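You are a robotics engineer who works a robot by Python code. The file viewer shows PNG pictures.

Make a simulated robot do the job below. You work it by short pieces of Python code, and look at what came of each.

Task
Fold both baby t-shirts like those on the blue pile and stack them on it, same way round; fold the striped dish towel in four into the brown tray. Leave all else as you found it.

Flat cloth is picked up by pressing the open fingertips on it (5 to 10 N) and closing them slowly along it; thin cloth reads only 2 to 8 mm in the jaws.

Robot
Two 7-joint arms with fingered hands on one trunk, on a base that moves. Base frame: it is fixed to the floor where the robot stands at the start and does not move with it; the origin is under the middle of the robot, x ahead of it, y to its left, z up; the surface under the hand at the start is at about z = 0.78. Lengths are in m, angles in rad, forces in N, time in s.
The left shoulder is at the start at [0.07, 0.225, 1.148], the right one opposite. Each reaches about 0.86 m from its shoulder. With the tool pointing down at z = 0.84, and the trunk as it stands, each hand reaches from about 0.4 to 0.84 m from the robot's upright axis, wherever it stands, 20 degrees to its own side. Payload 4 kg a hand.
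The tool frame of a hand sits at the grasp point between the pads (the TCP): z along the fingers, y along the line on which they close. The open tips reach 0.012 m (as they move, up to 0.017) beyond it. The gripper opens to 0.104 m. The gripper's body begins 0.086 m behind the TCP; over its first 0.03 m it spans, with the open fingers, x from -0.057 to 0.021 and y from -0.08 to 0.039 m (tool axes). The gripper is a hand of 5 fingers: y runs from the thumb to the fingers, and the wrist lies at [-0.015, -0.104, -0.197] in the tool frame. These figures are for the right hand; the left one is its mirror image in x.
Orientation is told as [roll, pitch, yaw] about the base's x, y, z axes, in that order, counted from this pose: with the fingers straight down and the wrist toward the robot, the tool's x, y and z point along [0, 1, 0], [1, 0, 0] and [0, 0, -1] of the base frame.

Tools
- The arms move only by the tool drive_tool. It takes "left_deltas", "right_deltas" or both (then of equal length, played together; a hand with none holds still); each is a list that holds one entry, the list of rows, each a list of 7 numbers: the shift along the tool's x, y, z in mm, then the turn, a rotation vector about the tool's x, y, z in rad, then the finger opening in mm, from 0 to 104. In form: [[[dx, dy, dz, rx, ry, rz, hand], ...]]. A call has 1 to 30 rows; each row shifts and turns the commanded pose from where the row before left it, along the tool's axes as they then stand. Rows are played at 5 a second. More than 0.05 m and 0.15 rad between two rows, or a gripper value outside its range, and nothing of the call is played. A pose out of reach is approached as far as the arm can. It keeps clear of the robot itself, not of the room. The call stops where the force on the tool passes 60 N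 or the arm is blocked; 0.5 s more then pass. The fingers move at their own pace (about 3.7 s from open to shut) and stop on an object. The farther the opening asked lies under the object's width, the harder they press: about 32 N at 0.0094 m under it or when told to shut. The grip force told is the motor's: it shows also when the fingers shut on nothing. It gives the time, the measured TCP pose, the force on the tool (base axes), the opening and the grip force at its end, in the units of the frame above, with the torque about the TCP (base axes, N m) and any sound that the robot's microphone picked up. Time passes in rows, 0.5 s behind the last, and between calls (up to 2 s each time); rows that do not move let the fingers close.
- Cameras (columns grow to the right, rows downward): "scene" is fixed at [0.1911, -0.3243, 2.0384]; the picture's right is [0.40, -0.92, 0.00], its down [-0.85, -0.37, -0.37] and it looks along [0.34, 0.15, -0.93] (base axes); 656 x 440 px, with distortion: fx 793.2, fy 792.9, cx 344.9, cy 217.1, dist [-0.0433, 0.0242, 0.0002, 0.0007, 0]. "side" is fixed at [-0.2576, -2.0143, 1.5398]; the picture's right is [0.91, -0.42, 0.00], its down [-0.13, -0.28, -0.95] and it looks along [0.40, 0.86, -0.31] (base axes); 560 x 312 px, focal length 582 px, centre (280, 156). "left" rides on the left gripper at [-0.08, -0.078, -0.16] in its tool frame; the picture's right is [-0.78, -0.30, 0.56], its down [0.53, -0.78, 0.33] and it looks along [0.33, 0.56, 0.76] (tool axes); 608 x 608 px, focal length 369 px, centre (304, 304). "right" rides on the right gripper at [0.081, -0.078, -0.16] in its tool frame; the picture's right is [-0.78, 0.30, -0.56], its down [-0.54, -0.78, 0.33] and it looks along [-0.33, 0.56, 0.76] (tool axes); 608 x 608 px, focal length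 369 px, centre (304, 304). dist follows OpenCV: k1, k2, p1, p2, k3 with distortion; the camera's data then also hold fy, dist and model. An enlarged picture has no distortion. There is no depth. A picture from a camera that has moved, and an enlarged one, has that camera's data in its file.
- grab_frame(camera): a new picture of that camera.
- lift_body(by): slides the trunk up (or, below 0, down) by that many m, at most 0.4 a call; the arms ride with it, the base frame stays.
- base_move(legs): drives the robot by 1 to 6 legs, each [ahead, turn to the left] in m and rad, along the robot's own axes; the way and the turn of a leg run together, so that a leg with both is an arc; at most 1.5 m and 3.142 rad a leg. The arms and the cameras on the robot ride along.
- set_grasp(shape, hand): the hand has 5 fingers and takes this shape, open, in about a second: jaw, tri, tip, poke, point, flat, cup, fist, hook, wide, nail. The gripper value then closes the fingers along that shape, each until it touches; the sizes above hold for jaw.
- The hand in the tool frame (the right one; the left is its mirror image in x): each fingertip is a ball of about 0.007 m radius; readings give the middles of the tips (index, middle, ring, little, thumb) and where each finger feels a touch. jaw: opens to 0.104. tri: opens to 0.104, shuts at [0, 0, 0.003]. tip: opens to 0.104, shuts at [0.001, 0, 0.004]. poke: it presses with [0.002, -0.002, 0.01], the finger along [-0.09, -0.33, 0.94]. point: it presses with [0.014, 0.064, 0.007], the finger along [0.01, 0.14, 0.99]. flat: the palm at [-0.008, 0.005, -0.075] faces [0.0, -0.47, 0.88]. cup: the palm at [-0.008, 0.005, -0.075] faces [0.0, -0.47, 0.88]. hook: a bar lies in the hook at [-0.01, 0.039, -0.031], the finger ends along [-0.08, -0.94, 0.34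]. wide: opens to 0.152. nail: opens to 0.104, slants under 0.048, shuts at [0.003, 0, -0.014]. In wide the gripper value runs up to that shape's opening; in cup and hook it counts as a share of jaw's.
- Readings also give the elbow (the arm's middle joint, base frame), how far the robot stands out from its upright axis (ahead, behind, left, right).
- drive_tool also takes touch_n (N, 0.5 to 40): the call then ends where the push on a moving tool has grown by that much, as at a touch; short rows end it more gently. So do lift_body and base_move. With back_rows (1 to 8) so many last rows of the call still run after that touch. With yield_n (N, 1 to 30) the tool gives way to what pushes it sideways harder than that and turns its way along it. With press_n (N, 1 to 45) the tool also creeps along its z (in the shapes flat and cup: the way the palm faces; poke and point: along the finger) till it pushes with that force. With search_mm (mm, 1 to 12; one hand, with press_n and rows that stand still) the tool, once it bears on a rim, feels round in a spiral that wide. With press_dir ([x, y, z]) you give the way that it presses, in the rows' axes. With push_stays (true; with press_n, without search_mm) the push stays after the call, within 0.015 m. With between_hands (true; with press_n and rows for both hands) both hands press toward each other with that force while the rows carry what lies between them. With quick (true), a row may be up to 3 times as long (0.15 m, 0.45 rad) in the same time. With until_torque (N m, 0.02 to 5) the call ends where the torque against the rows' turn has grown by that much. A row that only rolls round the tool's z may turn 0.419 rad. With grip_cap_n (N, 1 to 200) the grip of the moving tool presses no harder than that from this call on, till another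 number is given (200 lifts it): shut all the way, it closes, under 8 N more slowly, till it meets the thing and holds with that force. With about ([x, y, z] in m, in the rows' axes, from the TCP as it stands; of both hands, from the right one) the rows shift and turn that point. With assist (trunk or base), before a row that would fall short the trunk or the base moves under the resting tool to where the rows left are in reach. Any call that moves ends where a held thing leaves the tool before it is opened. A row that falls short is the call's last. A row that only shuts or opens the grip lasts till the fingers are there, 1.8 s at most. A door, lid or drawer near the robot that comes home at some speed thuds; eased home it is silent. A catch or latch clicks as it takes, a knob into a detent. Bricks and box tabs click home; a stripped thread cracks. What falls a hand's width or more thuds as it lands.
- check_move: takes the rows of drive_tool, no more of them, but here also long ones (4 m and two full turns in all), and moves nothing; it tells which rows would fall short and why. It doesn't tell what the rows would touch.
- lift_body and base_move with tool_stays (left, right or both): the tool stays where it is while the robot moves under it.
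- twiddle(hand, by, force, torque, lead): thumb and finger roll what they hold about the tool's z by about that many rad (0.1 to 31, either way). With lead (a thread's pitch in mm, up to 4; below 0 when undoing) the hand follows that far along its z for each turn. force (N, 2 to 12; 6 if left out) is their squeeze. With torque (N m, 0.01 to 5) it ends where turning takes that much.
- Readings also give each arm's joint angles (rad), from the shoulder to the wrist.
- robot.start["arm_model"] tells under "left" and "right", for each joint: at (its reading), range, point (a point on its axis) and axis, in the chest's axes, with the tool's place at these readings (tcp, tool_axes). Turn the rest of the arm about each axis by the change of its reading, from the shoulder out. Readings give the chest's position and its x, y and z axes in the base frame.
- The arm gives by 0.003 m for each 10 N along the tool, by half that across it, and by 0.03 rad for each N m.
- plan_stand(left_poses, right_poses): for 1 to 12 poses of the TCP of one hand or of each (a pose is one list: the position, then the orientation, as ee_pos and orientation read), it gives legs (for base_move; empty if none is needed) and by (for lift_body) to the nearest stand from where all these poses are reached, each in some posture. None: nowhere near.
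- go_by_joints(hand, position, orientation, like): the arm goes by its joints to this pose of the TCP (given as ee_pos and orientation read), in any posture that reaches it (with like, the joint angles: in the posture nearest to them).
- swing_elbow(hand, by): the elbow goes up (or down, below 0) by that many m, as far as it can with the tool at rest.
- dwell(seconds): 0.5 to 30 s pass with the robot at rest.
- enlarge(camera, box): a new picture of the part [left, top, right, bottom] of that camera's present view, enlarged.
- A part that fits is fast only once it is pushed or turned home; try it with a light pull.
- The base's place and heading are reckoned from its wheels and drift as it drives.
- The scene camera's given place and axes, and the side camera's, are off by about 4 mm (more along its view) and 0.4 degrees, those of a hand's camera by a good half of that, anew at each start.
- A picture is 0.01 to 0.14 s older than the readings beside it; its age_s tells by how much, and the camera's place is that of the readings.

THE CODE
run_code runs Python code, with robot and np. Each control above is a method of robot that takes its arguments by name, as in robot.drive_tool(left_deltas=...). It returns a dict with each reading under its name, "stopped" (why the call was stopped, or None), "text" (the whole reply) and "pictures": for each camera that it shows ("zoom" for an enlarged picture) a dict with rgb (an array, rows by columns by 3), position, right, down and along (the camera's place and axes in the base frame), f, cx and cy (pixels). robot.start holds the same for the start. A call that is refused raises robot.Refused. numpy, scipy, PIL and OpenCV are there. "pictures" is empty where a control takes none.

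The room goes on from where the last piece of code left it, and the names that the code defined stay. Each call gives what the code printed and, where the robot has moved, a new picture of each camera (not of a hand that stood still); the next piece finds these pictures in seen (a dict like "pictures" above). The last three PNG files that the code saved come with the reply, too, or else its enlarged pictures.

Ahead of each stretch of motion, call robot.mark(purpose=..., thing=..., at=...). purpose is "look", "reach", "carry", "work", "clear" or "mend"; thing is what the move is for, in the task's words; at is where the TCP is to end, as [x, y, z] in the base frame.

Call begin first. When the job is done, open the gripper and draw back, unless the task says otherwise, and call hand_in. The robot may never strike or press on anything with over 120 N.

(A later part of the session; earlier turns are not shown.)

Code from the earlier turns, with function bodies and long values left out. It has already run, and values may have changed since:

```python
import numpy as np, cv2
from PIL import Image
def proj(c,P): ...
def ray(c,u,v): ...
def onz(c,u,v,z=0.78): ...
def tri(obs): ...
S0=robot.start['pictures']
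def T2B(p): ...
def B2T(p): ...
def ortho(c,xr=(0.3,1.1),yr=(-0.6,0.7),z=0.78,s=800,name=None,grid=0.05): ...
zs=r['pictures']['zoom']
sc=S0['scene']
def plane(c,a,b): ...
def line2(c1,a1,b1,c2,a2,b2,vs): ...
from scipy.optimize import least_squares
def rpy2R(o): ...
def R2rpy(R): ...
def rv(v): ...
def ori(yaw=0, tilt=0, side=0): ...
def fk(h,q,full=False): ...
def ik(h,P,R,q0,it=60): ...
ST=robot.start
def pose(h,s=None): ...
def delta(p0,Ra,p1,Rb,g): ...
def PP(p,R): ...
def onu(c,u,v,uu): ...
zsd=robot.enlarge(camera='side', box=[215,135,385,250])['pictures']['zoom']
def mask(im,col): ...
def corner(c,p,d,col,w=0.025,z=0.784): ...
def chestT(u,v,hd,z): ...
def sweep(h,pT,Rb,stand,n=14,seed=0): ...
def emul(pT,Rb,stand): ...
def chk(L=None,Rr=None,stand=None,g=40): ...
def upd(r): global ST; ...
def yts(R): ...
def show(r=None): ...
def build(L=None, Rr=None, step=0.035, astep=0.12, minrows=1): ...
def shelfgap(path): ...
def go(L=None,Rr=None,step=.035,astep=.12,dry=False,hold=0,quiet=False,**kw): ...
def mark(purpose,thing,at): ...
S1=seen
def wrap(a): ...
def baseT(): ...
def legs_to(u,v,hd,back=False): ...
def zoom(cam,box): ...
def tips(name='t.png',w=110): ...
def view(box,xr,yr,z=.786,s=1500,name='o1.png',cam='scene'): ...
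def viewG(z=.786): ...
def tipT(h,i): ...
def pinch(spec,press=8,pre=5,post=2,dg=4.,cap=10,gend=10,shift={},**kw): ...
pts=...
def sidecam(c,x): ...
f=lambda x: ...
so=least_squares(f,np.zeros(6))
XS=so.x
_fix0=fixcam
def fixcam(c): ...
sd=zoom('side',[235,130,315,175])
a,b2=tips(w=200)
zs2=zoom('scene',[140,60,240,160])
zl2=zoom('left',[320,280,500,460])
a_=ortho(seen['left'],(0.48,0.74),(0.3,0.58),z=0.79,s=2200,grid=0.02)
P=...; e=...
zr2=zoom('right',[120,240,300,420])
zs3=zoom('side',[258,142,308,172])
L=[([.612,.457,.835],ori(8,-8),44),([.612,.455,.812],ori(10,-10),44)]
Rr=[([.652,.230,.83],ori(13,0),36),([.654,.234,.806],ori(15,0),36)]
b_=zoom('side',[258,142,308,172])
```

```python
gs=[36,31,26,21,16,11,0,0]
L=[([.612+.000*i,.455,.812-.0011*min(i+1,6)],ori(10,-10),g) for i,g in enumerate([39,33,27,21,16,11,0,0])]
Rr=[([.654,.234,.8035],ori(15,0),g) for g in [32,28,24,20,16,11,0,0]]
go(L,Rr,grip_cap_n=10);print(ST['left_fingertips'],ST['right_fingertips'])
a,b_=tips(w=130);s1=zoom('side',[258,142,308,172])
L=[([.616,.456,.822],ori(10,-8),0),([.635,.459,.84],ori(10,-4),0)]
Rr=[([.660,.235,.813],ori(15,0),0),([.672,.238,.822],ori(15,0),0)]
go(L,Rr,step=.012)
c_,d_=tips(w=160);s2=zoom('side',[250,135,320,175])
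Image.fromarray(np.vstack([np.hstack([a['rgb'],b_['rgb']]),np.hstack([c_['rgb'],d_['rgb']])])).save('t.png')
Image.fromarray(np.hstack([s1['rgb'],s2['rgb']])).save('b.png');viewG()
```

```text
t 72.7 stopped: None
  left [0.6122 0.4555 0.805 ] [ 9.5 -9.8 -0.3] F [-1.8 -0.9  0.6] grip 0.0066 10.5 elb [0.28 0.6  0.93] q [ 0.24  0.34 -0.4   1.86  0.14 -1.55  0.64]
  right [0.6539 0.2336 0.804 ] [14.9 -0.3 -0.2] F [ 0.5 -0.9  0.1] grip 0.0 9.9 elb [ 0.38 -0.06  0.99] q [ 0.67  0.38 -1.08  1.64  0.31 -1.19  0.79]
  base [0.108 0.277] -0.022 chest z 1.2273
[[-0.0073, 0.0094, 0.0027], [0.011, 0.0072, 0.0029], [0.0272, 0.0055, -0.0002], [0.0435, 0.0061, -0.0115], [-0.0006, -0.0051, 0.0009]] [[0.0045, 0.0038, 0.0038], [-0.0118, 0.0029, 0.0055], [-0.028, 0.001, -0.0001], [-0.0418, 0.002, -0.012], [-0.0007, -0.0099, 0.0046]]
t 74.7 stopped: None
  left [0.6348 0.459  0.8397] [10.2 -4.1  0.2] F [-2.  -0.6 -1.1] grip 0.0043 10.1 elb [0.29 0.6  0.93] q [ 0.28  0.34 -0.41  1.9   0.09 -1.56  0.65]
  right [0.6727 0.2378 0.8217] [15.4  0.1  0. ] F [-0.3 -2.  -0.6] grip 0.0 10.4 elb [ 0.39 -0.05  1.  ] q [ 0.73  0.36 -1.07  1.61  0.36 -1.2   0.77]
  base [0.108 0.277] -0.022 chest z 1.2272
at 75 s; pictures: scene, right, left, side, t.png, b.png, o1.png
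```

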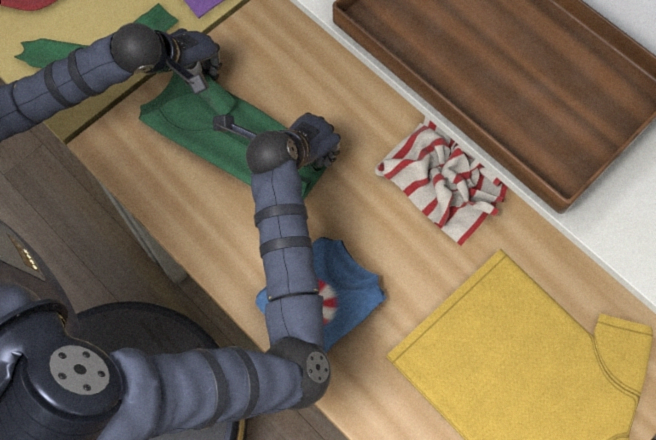

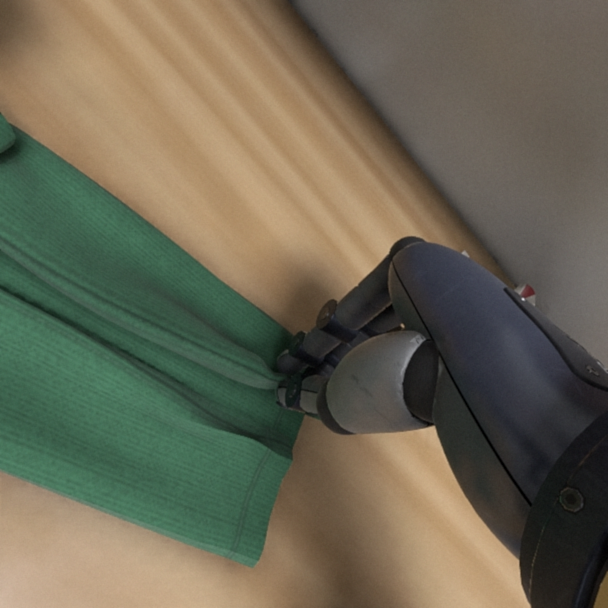

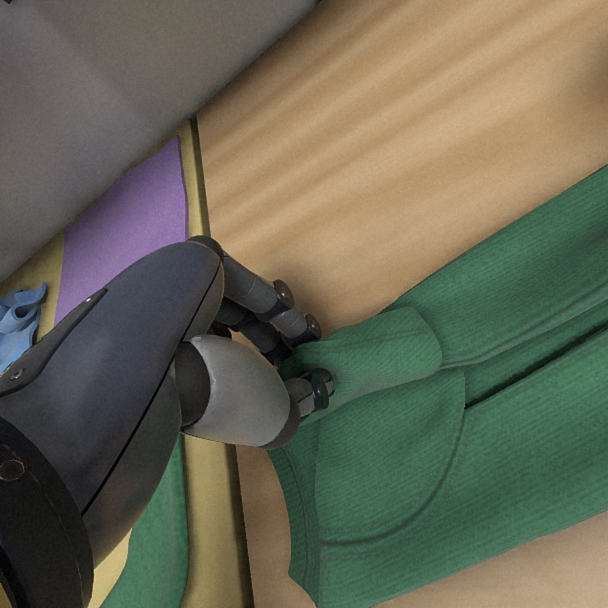

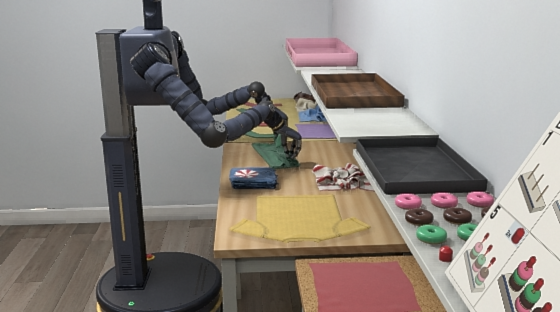

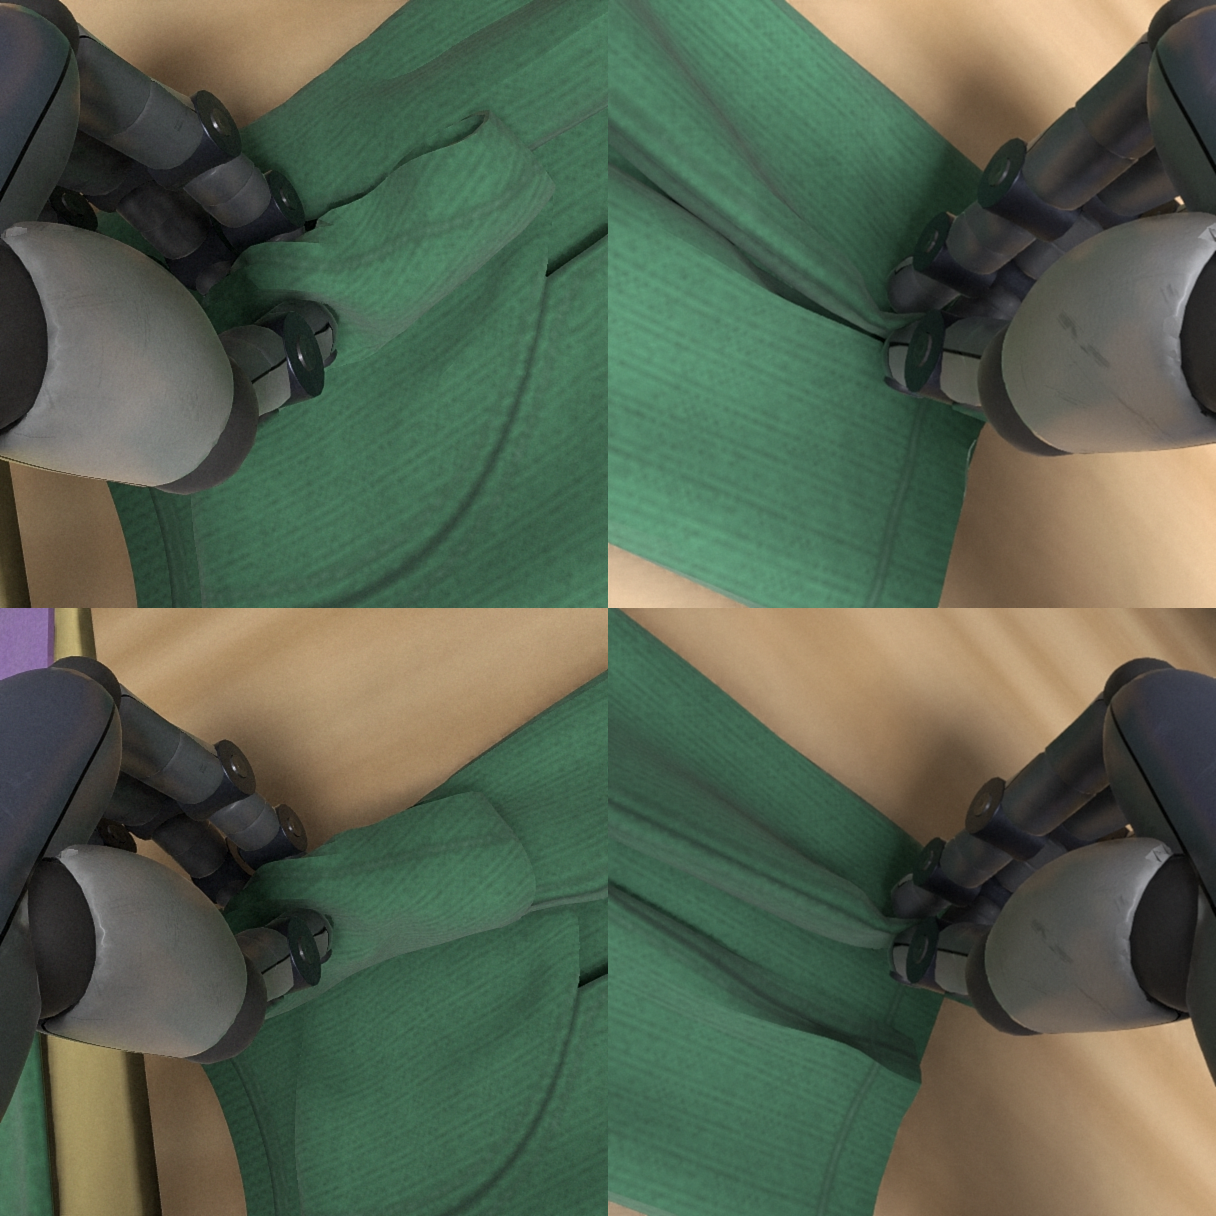

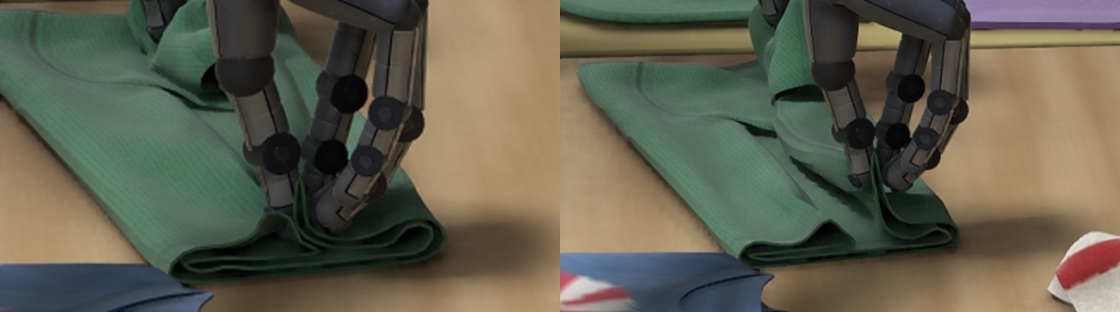

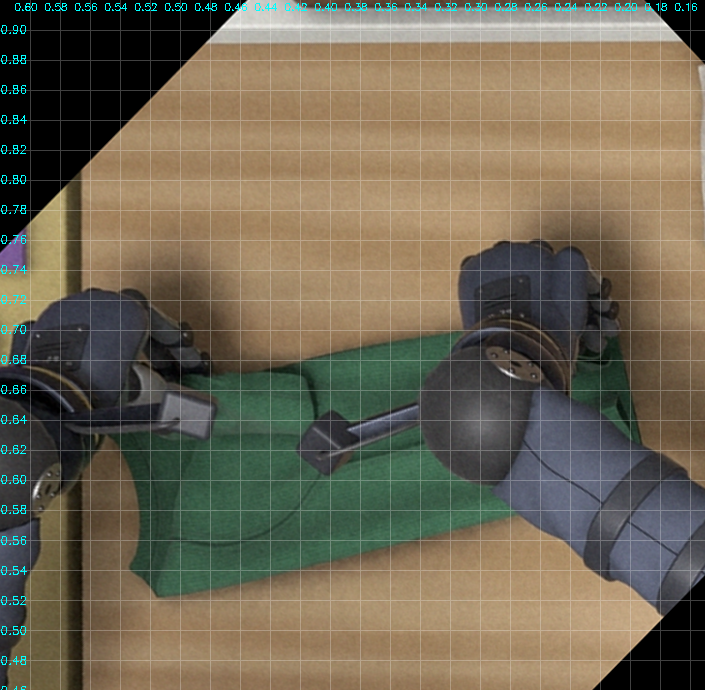

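```python
nS=np.array([.9715,.237]);fR=np.array([.589,.218]);fL=np.array([.536,.4365])
def sp(f,d,z): return [*(f+nS*d),z]
L=[(sp(fL,.118,.872),ori(10,-2),0),(sp(fL,.15,.888),ori(10,0),0),(sp(fL,.19,.878),ori(10,0),0),(sp(fL,.222,.85),ori(10,0),0)]
Rr=[(sp(fR,.115,.838),ori(15,0),0),(sp(fR,.145,.833),ori(15,-4),0),(sp(fR,.168,.821),ori(15,-8),0),(sp(fR,.182,.806),ori(15,-10),0)]
go(L,Rr,step=.018,dry=True);go(L,Rr,step=.018)
viewG();tips(w=200);b_=zoom('side',[250,125,340,180]);Image.fromarray(b_['rgb']).save('b.png')
```

```text
11 rows; shelf gap {'left': np.float64(0.046), 'right': np.float64(0.02)}
every row is in reach
t 77.6 stopped: None
  left [0.7514 0.4893 0.8503] [ 9.8  0.2 -0.2] F [-0.6 -0.7  0.1] grip 0.0043 10.1 elb [0.36 0.59 0.96] q [ 0.53  0.31 -0.39  1.51  0.15 -1.34  0.55]
  right [0.7653 0.2617 0.8062] [14.7 -9.9  0. ] F [-1.6 -1.8  0.4] grip 0.0 10.1 elb [0.45 0.05 1.05] q [ 0.96  0.04 -1.03  0.9   0.58 -1.1   0.48]
  base [0.108 0.277] -0.02 chest z 1.2274
at 78 s; pictures: scene, right, left, side, o1.png, t.png, b.png
```

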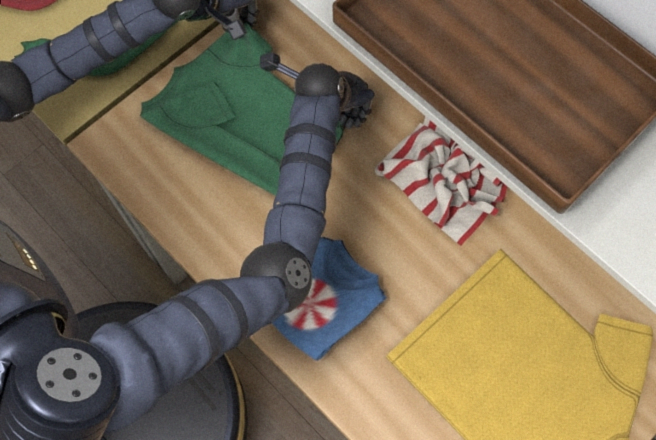

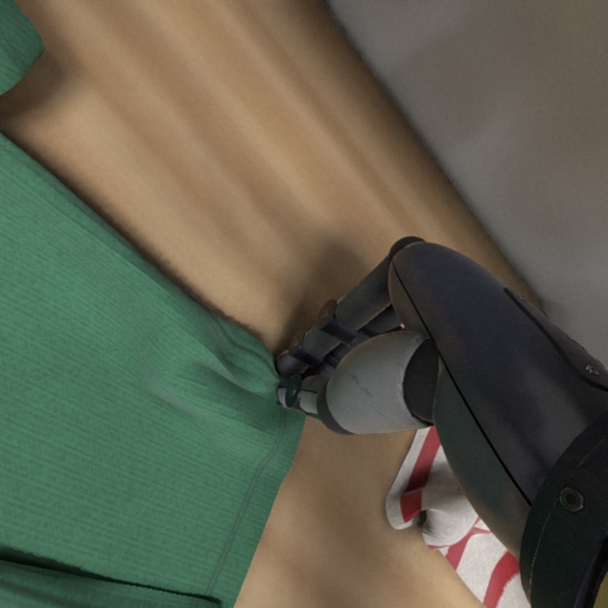

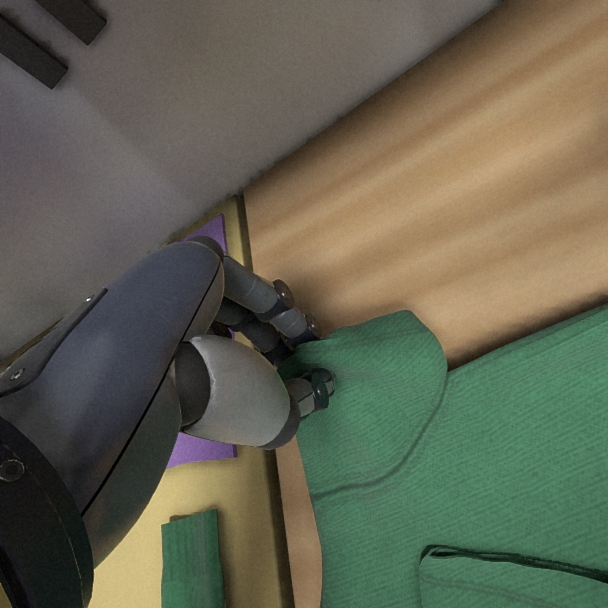

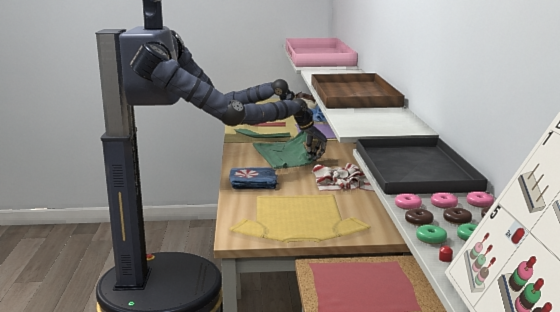

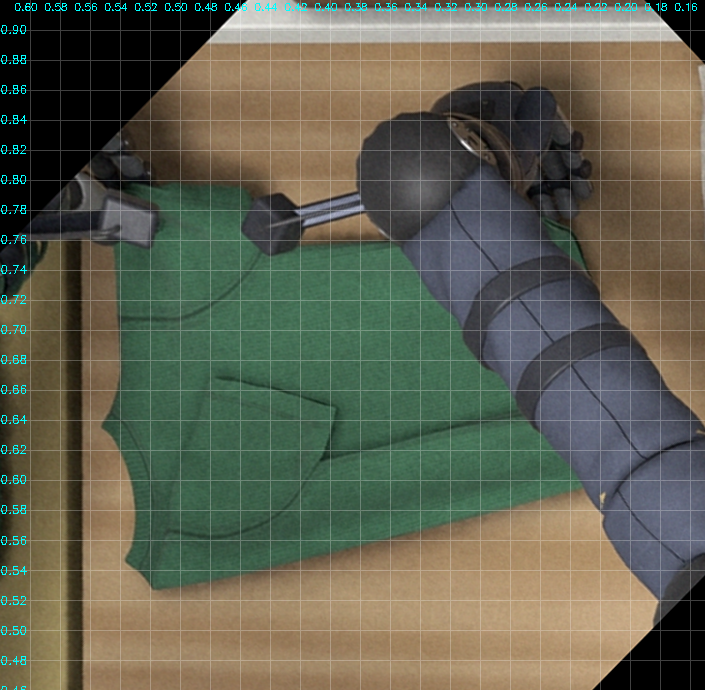

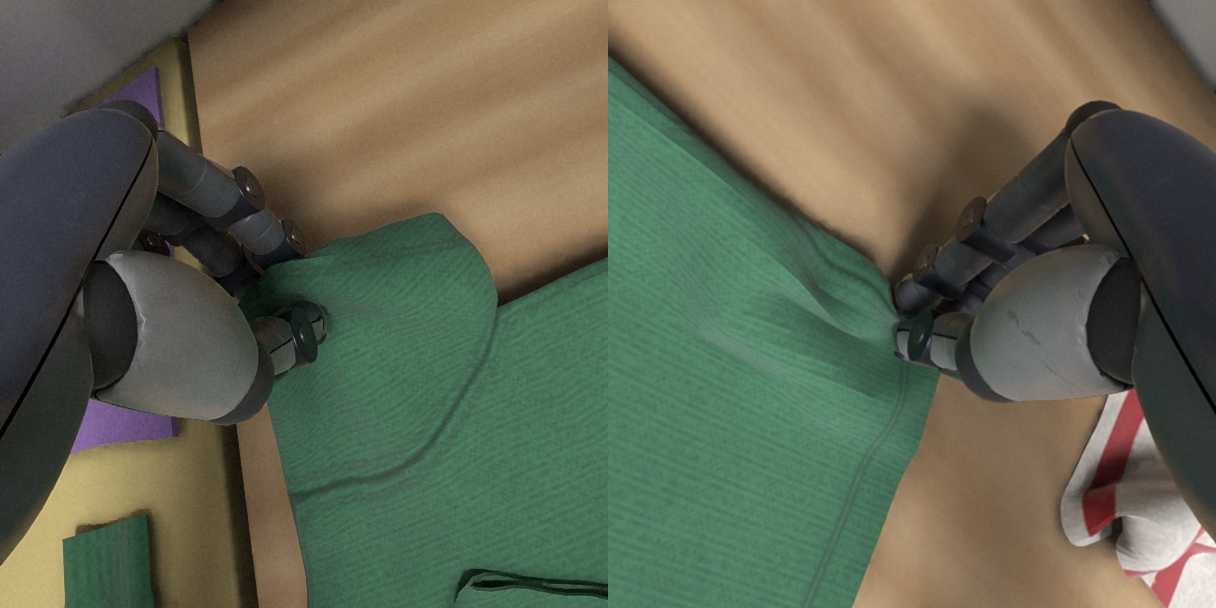

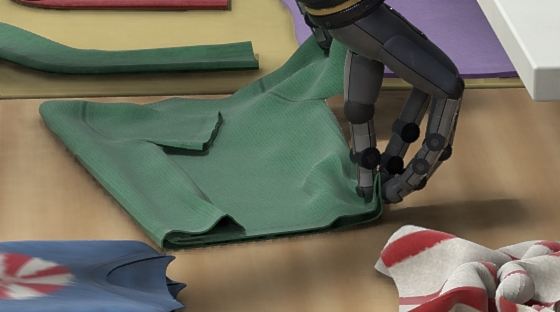

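```python
fR=fR+nS*.006;fL=fL+nS*.004
mark('work','green baby t-shirt',sp(fL,.058,.814))
def arc(f,c,R,angs,z0=.788): return [sp(f,c+R*np.cos(np.radians(a)),z0+R*np.sin(np.radians(a))) for a in angs]
pl=arc(fL,.143,.087,[55,72,90,108,126,144,162]);pr=arc(fR,.142,.041,[45,66,88,108,126,142,154])
L=[(p,ori(10,t),0) for p,t in zip(pl,[0,2,5,8,11,14,15])];Rr=[(p,ori(15,t),0) for p,t in zip(pr,[-6,-2,4,10,16,22,26])]
go(L,Rr,step=.015,astep=.08)
viewG();tips(w=200);b_=zoom('side',[250,135,320,175]);Image.fromarray(b_['rgb']).save('b.png')
```

```text
t 81.0 stopped: None
  left [0.5977 0.451  0.8157] [10.1 14.7  0.1] F [ 0.4 -0.1  0.6] grip 0.0017 9.9 elb [0.2  0.62 0.92] q [-0.02  0.39 -0.5   2.06 -0.32 -1.21  0.87]
  right [0.6967 0.2434 0.8056] [15.1 25.7 -0. ] F [ 0.7 -3.3  1.6] grip 0.0 9.4 elb [ 0.33 -0.06  0.96] q [ 0.5   0.38 -1.04  1.61 -0.27 -0.79  1.05]
  base [0.108 0.277] -0.022 chest z 1.2273
at 81 s; pictures: scene, right, left, side, o1.png, t.png, b.png
```

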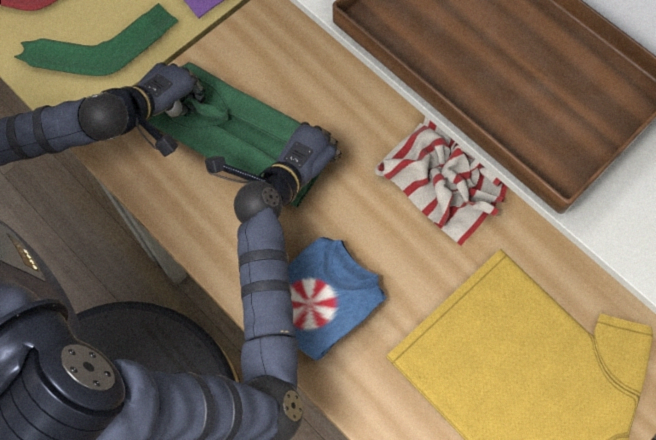

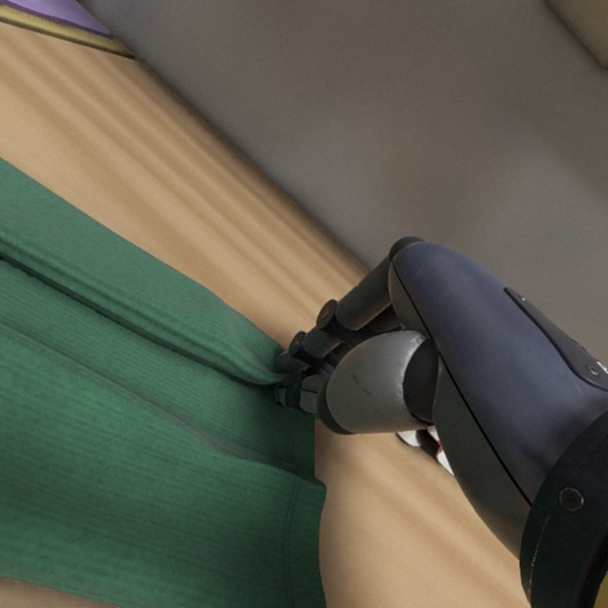

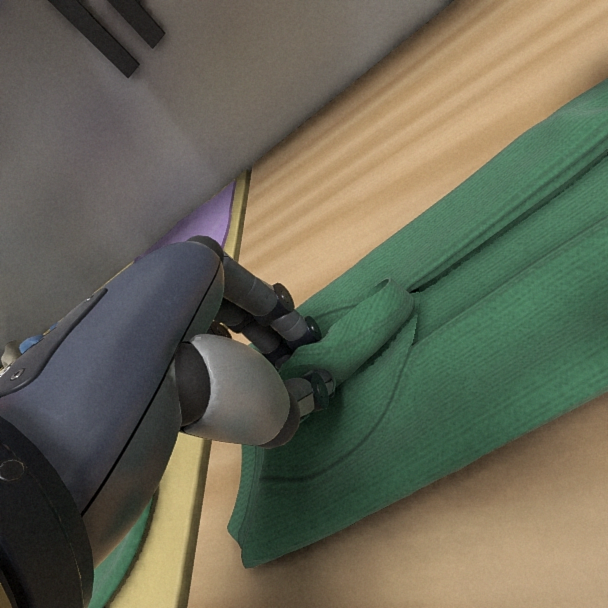

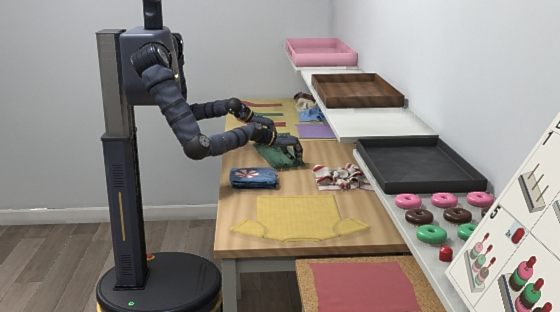

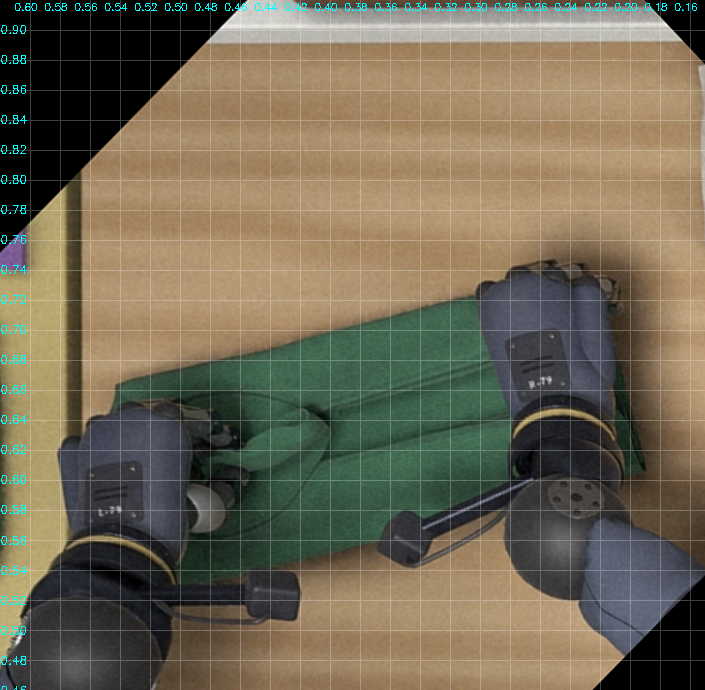

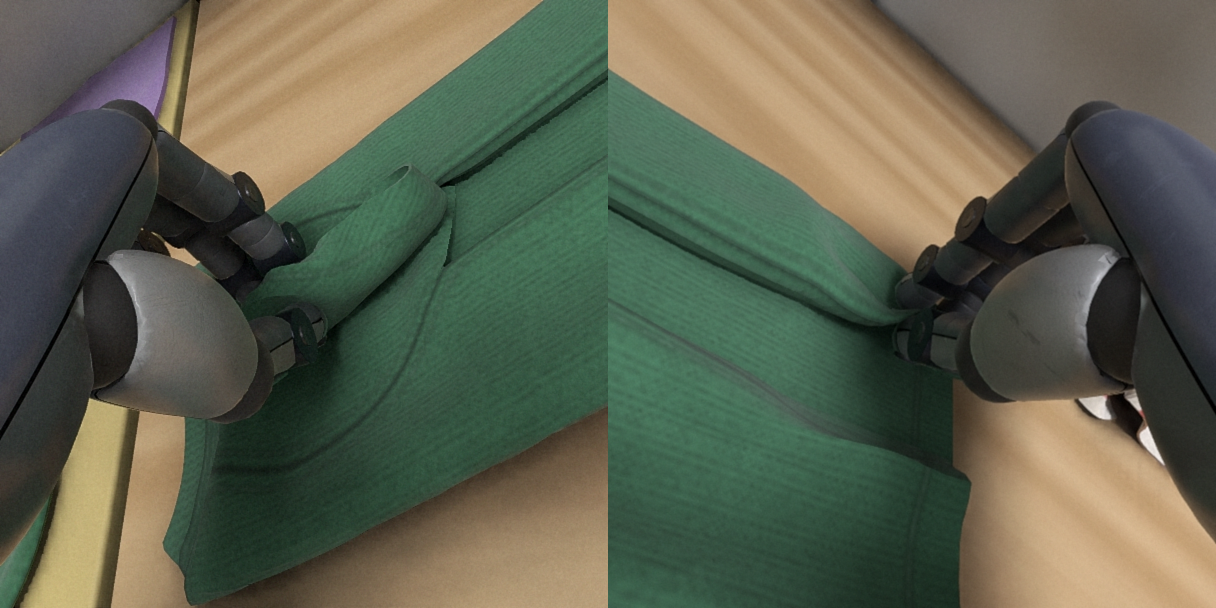

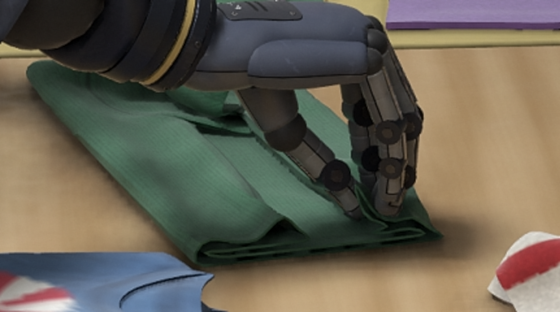

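```python
mark('clear','green baby t-shirt',sp(fL,0,.86))
L=[(sp(fL,.052,.816),ori(10,10),12),(sp(fL,.045,.816),ori(10,4),22),(sp(fL,.035,.816),ori(10,-3),32),(sp(fL,.022,.816),ori(10,-9),38),(sp(fL,.002,.816),ori(10,-10),40),(sp(fL,-.014,.818),ori(10,-10),40),(sp(fL,-.018,.835),ori(6,-8),40)]
Rr=[(sp(fR,.098,.808),ori(15,20),12),(sp(fR,.091,.809),ori(15,13),22),(sp(fR,.083,.809),ori(15,6),32),(sp(fR,.074,.809),ori(15,0),36),(sp(fR,.062,.811),ori(15,-4),38),(sp(fR,.055,.822),ori(18,-4),40),(sp(fR,.05,.84),ori(24,-2),40)]
go(L,Rr,step=.012,astep=.13,quiet=True)
A=zoom('left',[150,200,500,550])
mark('reach','green baby t-shirt',[.64,.52,.80])
go([([.57,.50,.875],ori(-30,0),40)],[([.60,.255,.885],ori(50,0),40)],step=.025)
viewG();tips(w=220);b_=zoom('side',[240,130,320,175]);Image.fromarray(b_['rgb']).save('b.png')
```

```text
t 85.4 stopped: None
  left [0.571  0.5003 0.8757] [-30.1   0.1  -0.3] F [-1.9 -0.6  0.7] grip 0.0406 0.1 elb [0.23 0.72 0.99] q [ 0.1   0.75 -0.25  2.13  0.76 -1.25  0.07]
  right [0.5996 0.2549 0.886 ] [50.4 -0.1 -0. ] F [ 1.6 -2.6  1.1] grip 0.0386 0.1 elb [ 0.39 -0.1   1.03] q [ 0.82  0.52 -1.1   1.87  0.81 -1.14  0.25]
  base [0.108 0.277] -0.02 chest z 1.2271
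at 85 s; pictures: scene, right, left, side, o1.png, t.png, b.png
```

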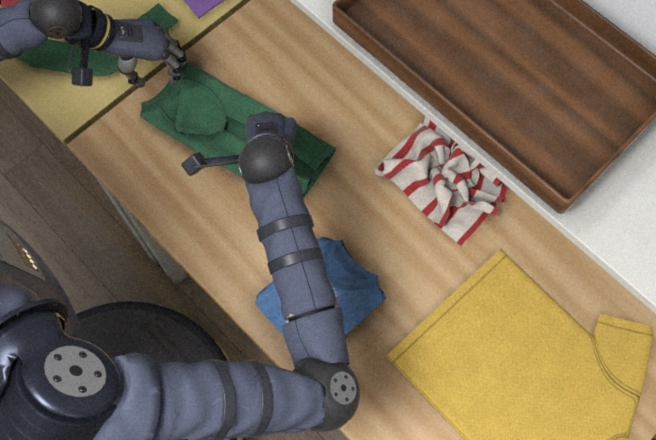

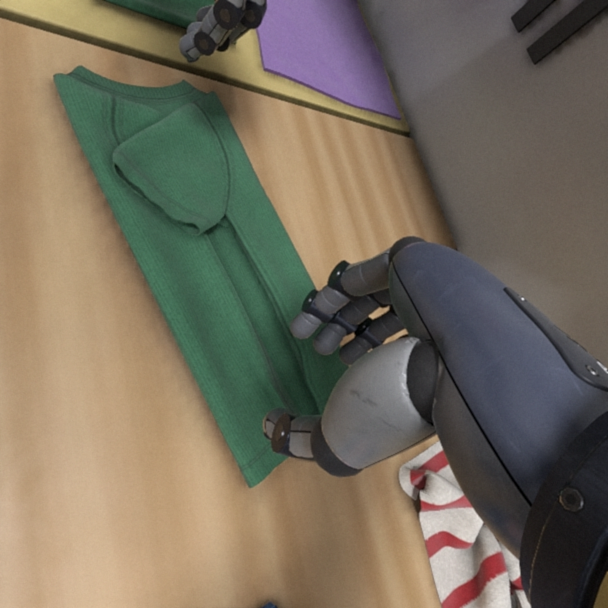

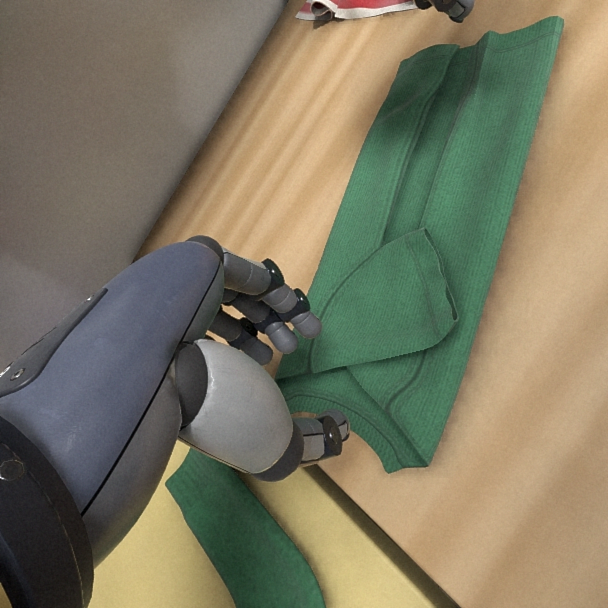

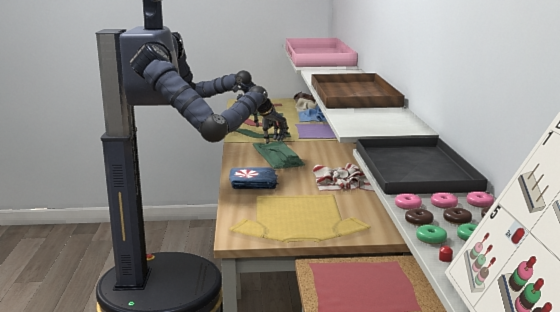

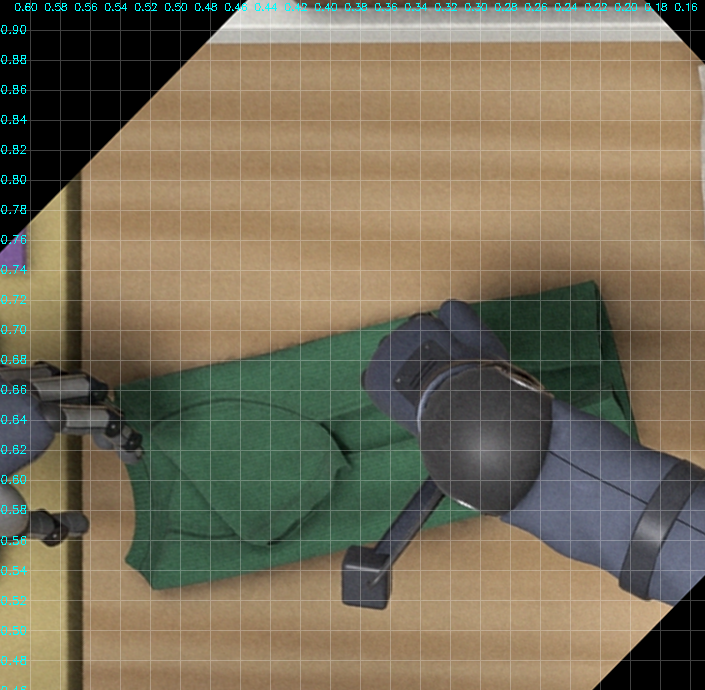

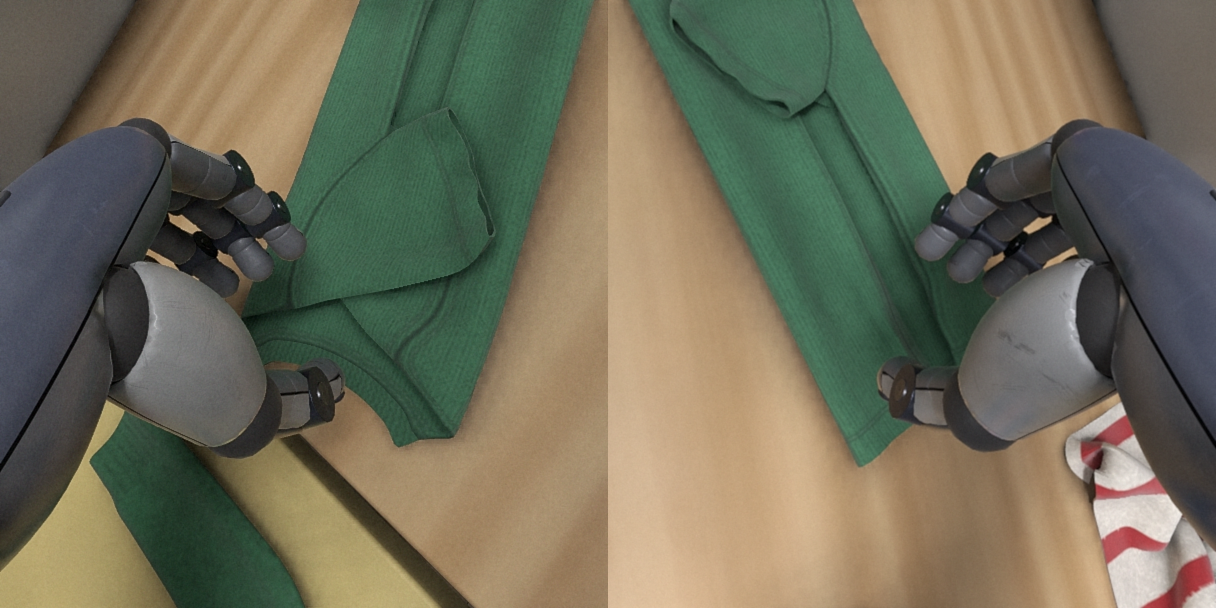

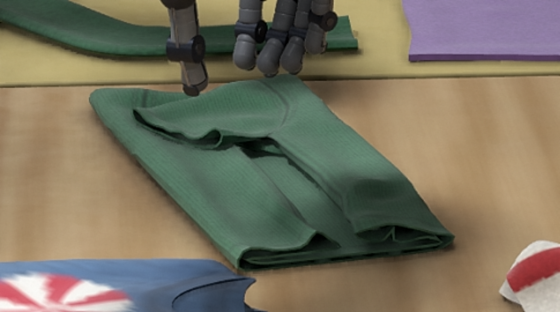

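```python
a_=ortho(seen['left'],(0.48,0.78),(0.16,0.58),z=0.787,s=2000,grid=0.02);b_=ortho(seen['right'],(0.48,0.78),(0.16,0.58),z=0.787,s=2000,grid=0.02)
Image.fromarray(np.vstack([a_,b_])).save('o2.png')
zsf=fixcam(zs);scf=fixcam(sc)
def vline(obs):
    # line parallel to V seen in several pictures -> (u,z)
    A=[];b=[]
    for c,u,v in obs:
        d=B2T(ray(c,u,v));p=B2T(c['position']);n=np.array([-d[2],d[0]]);n/=np.linalg.norm(n);A.append(n);b.append(n@p[[0,2]])
    x=np.linalg.lstsq(np.array(A),np.array(b),rcond=None)[0];return x.round(4),(np.array(A)@x-b).round(4)
print('shelf top edge',vline([(zsf,385/2,381/2),(zsf,233/2,121/2),(S1['right'],303,0),(S0['right'],433,0),(scf,654,303)]))
print('shelf low edge',vline([(zsf,385/2,400/2),(S1['right'],270,0),(S0['right'],404,0),(scf,654,313)]))
Image.fromarray(np.hstack([cv2.resize(S0['right']['rgb'][0:150,380:530],(600,600)),cv2.resize(S1['right']['rgb'][0:150,250:400],(600,600))])).save('a.png')
```

```text
shelf top edge (array([0.7506, 1.1045]), array([-0.0025,  0.0057, -0.0038,  0.003 , -0.0022]))
shelf low edge (array([0.754 , 1.0857]), array([-0.0024,  0.0012, -0.0008,  0.0019]))
at 85 s; pictures: o2.png, a.png
```

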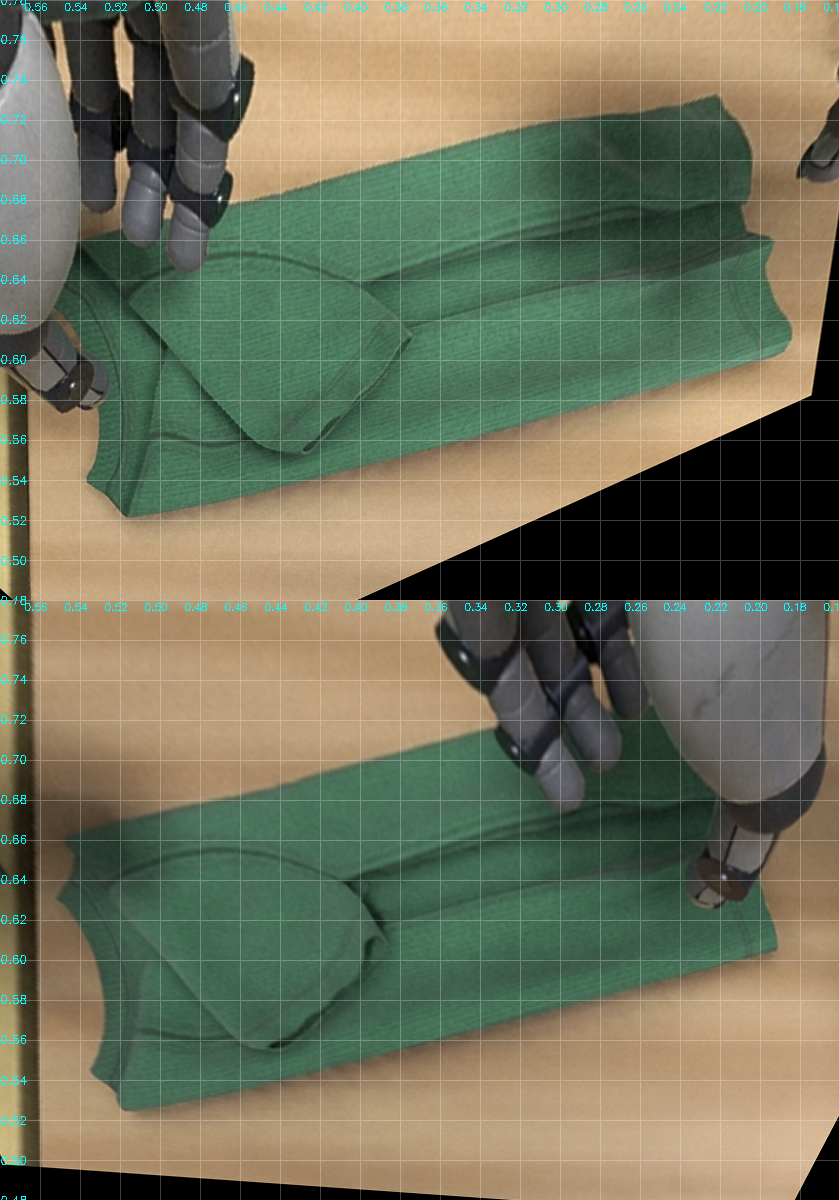

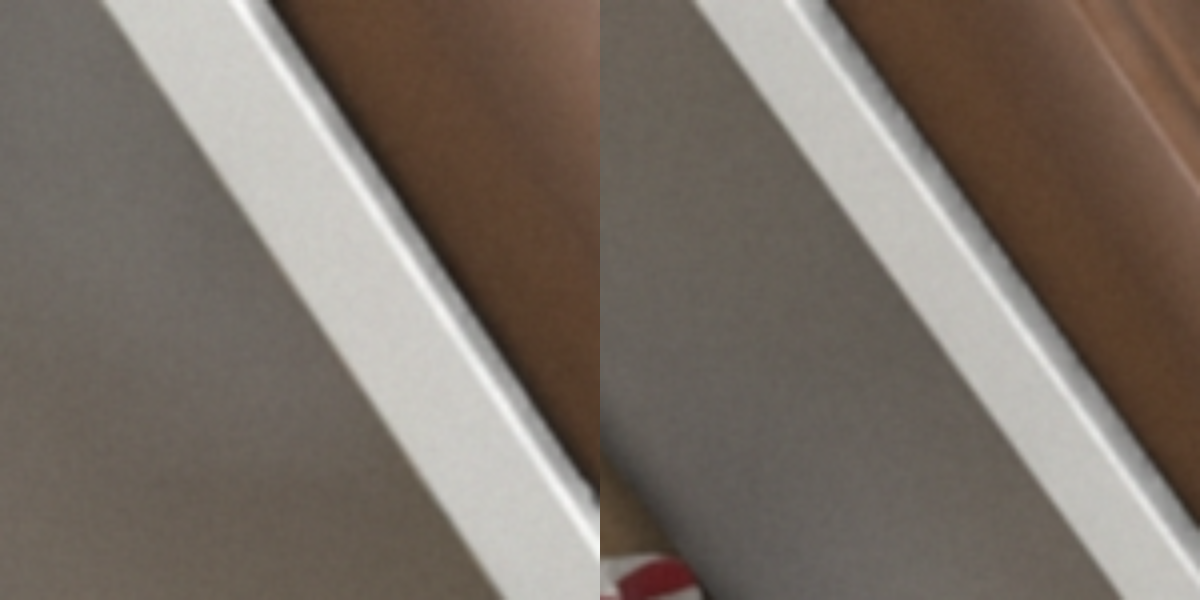

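```python
O=np.array([.6675,.206]);aS=np.array([-.2266,.974]);nS=np.array([.974,.2266])
def st(s,t,z): return [*(O+aS*s+nS*t),z]
def shelfgap(path):
    out={}
    for h,P in path.items():
        sx=1 if h=='right' else -1;m=9
        for p,R in P:
            for o,rad in(([-.015,-.104,-.197],.042),([-.015,-.05,-.13],.048),([-.017,0,-.08],.045),([-.03,.02,-.04],.03),([.081,-.078,-.16],.028)):
                q=p+B2T(R@(np.array(o)*[sx,1,1]))
                d=np.hypot(max(0,.75-q[0]),max(0,1.083-q[2],q[2]-1.142))-rad;m=min(m,d)
        out[h]=round(float(m),3)
    return out
La=[(st(.325,.05,.86),ori(-68,1),32),(st(.32,.05,.825),ori(-77,2),32),(st(.32,.05,.804),ori(-77,2),32)]
Ra=[(st(.24,-.058,.865),ori(90,1),32),(st(.312,-.055,.83),ori(103,2),32),(st(.32,-.055,.804),ori(103,2),32)]
go(La,Ra,step=.03,dry=True)
angs=[15,35,55,75,95,115,135,152,168]
def half(t,yaw,sd): return [(st(.166+.139*np.cos(np.radians(a)),t,.789+.134*np.sin(np.radians(a))),ori(yaw,0,sd*min(1,a/90)*(1 if a<160 else 0)),0) for a in angs]
Lh=half(.05,-77,4);Rh=half(-.055,103,-4)
go(La+Lh,Ra+Rh,step=.06,astep=.3,dry=True)
```

```text
10 rows; shelf gap {'left': 0.091, 'right': 0.135}
every row is in reach
15 rows; shelf gap {'left': 0.028, 'right': 0.084}
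every row is in reach
at 85 s; pictures: scene, side
```

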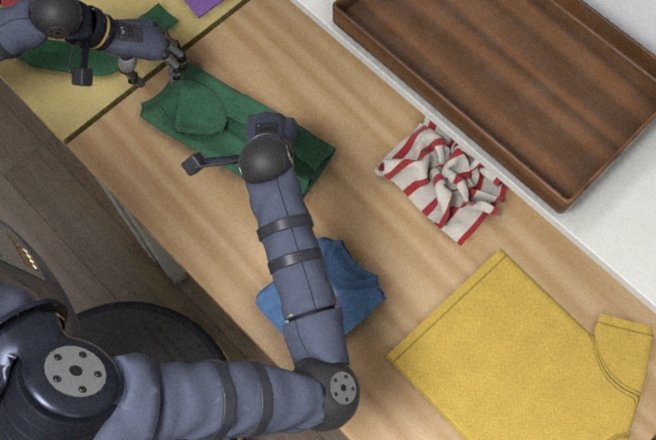

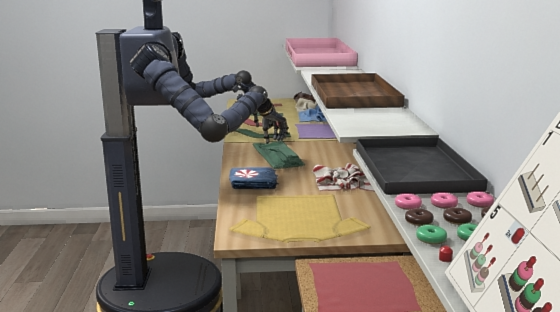

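```python
La=[(st(.325,.05,.86),ori(-68,2),32),(st(.32,.05,.825),ori(-77,3.5),32),(st(.319,.05,.804),ori(-77,3.5),32)]
Ra=[(st(.24,-.058,.865),ori(90,1),33),(st(.312,-.055,.83),ori(103,1),33),(st(.318,-.055,.804),ori(103,1),33)]
mark('reach','green baby t-shirt',st(.319,.05,.795))
go(La,Ra,step=.025)
def marktips(c,h,z=.786):
    im=c['rgb'].copy();p,R=pose(h)
    for i in(0,1,4):
        q=p+R@np.array(ST[h+'_fingertips'][i]);q[2]=z;uv=proj(c,q)
        if np.isfinite(uv).all():cv2.circle(im,(int(uv[0]),int(uv[1])),4,(255,0,0),-1)
    return im
a,b_=tips(w=130);Image.fromarray(np.hstack([marktips(a,'left'),marktips(b_,'right')])).save('t.png')
Image.fromarray(zoom('scene',[110,30,250,150])['rgb']).save('a.png')
```

```text
t 88.7 stopped: None
  left [0.6434 0.5285 0.803 ] [-76.7   3.5   0. ] F [0.1 0.5 0.5] grip 0.0323 0.1 elb [0.32 0.7  1.  ] q [ 0.47  0.67 -0.43  1.36  1.42 -1.31 -1.2 ]
  right [0.5432 0.5037 0.8043] [102.8   1.    0. ] F [-0.6 -0.4  0.7] grip 0.0343 0.1 elb [0.45 0.13 1.06] q [ 1.01 -0.19 -1.5   0.99  1.48 -0.9  -0.81]
  base [0.108 0.277] -0.022 chest z 1.2264
at 89 s; pictures: scene, right, left, side, t.png, a.png
```

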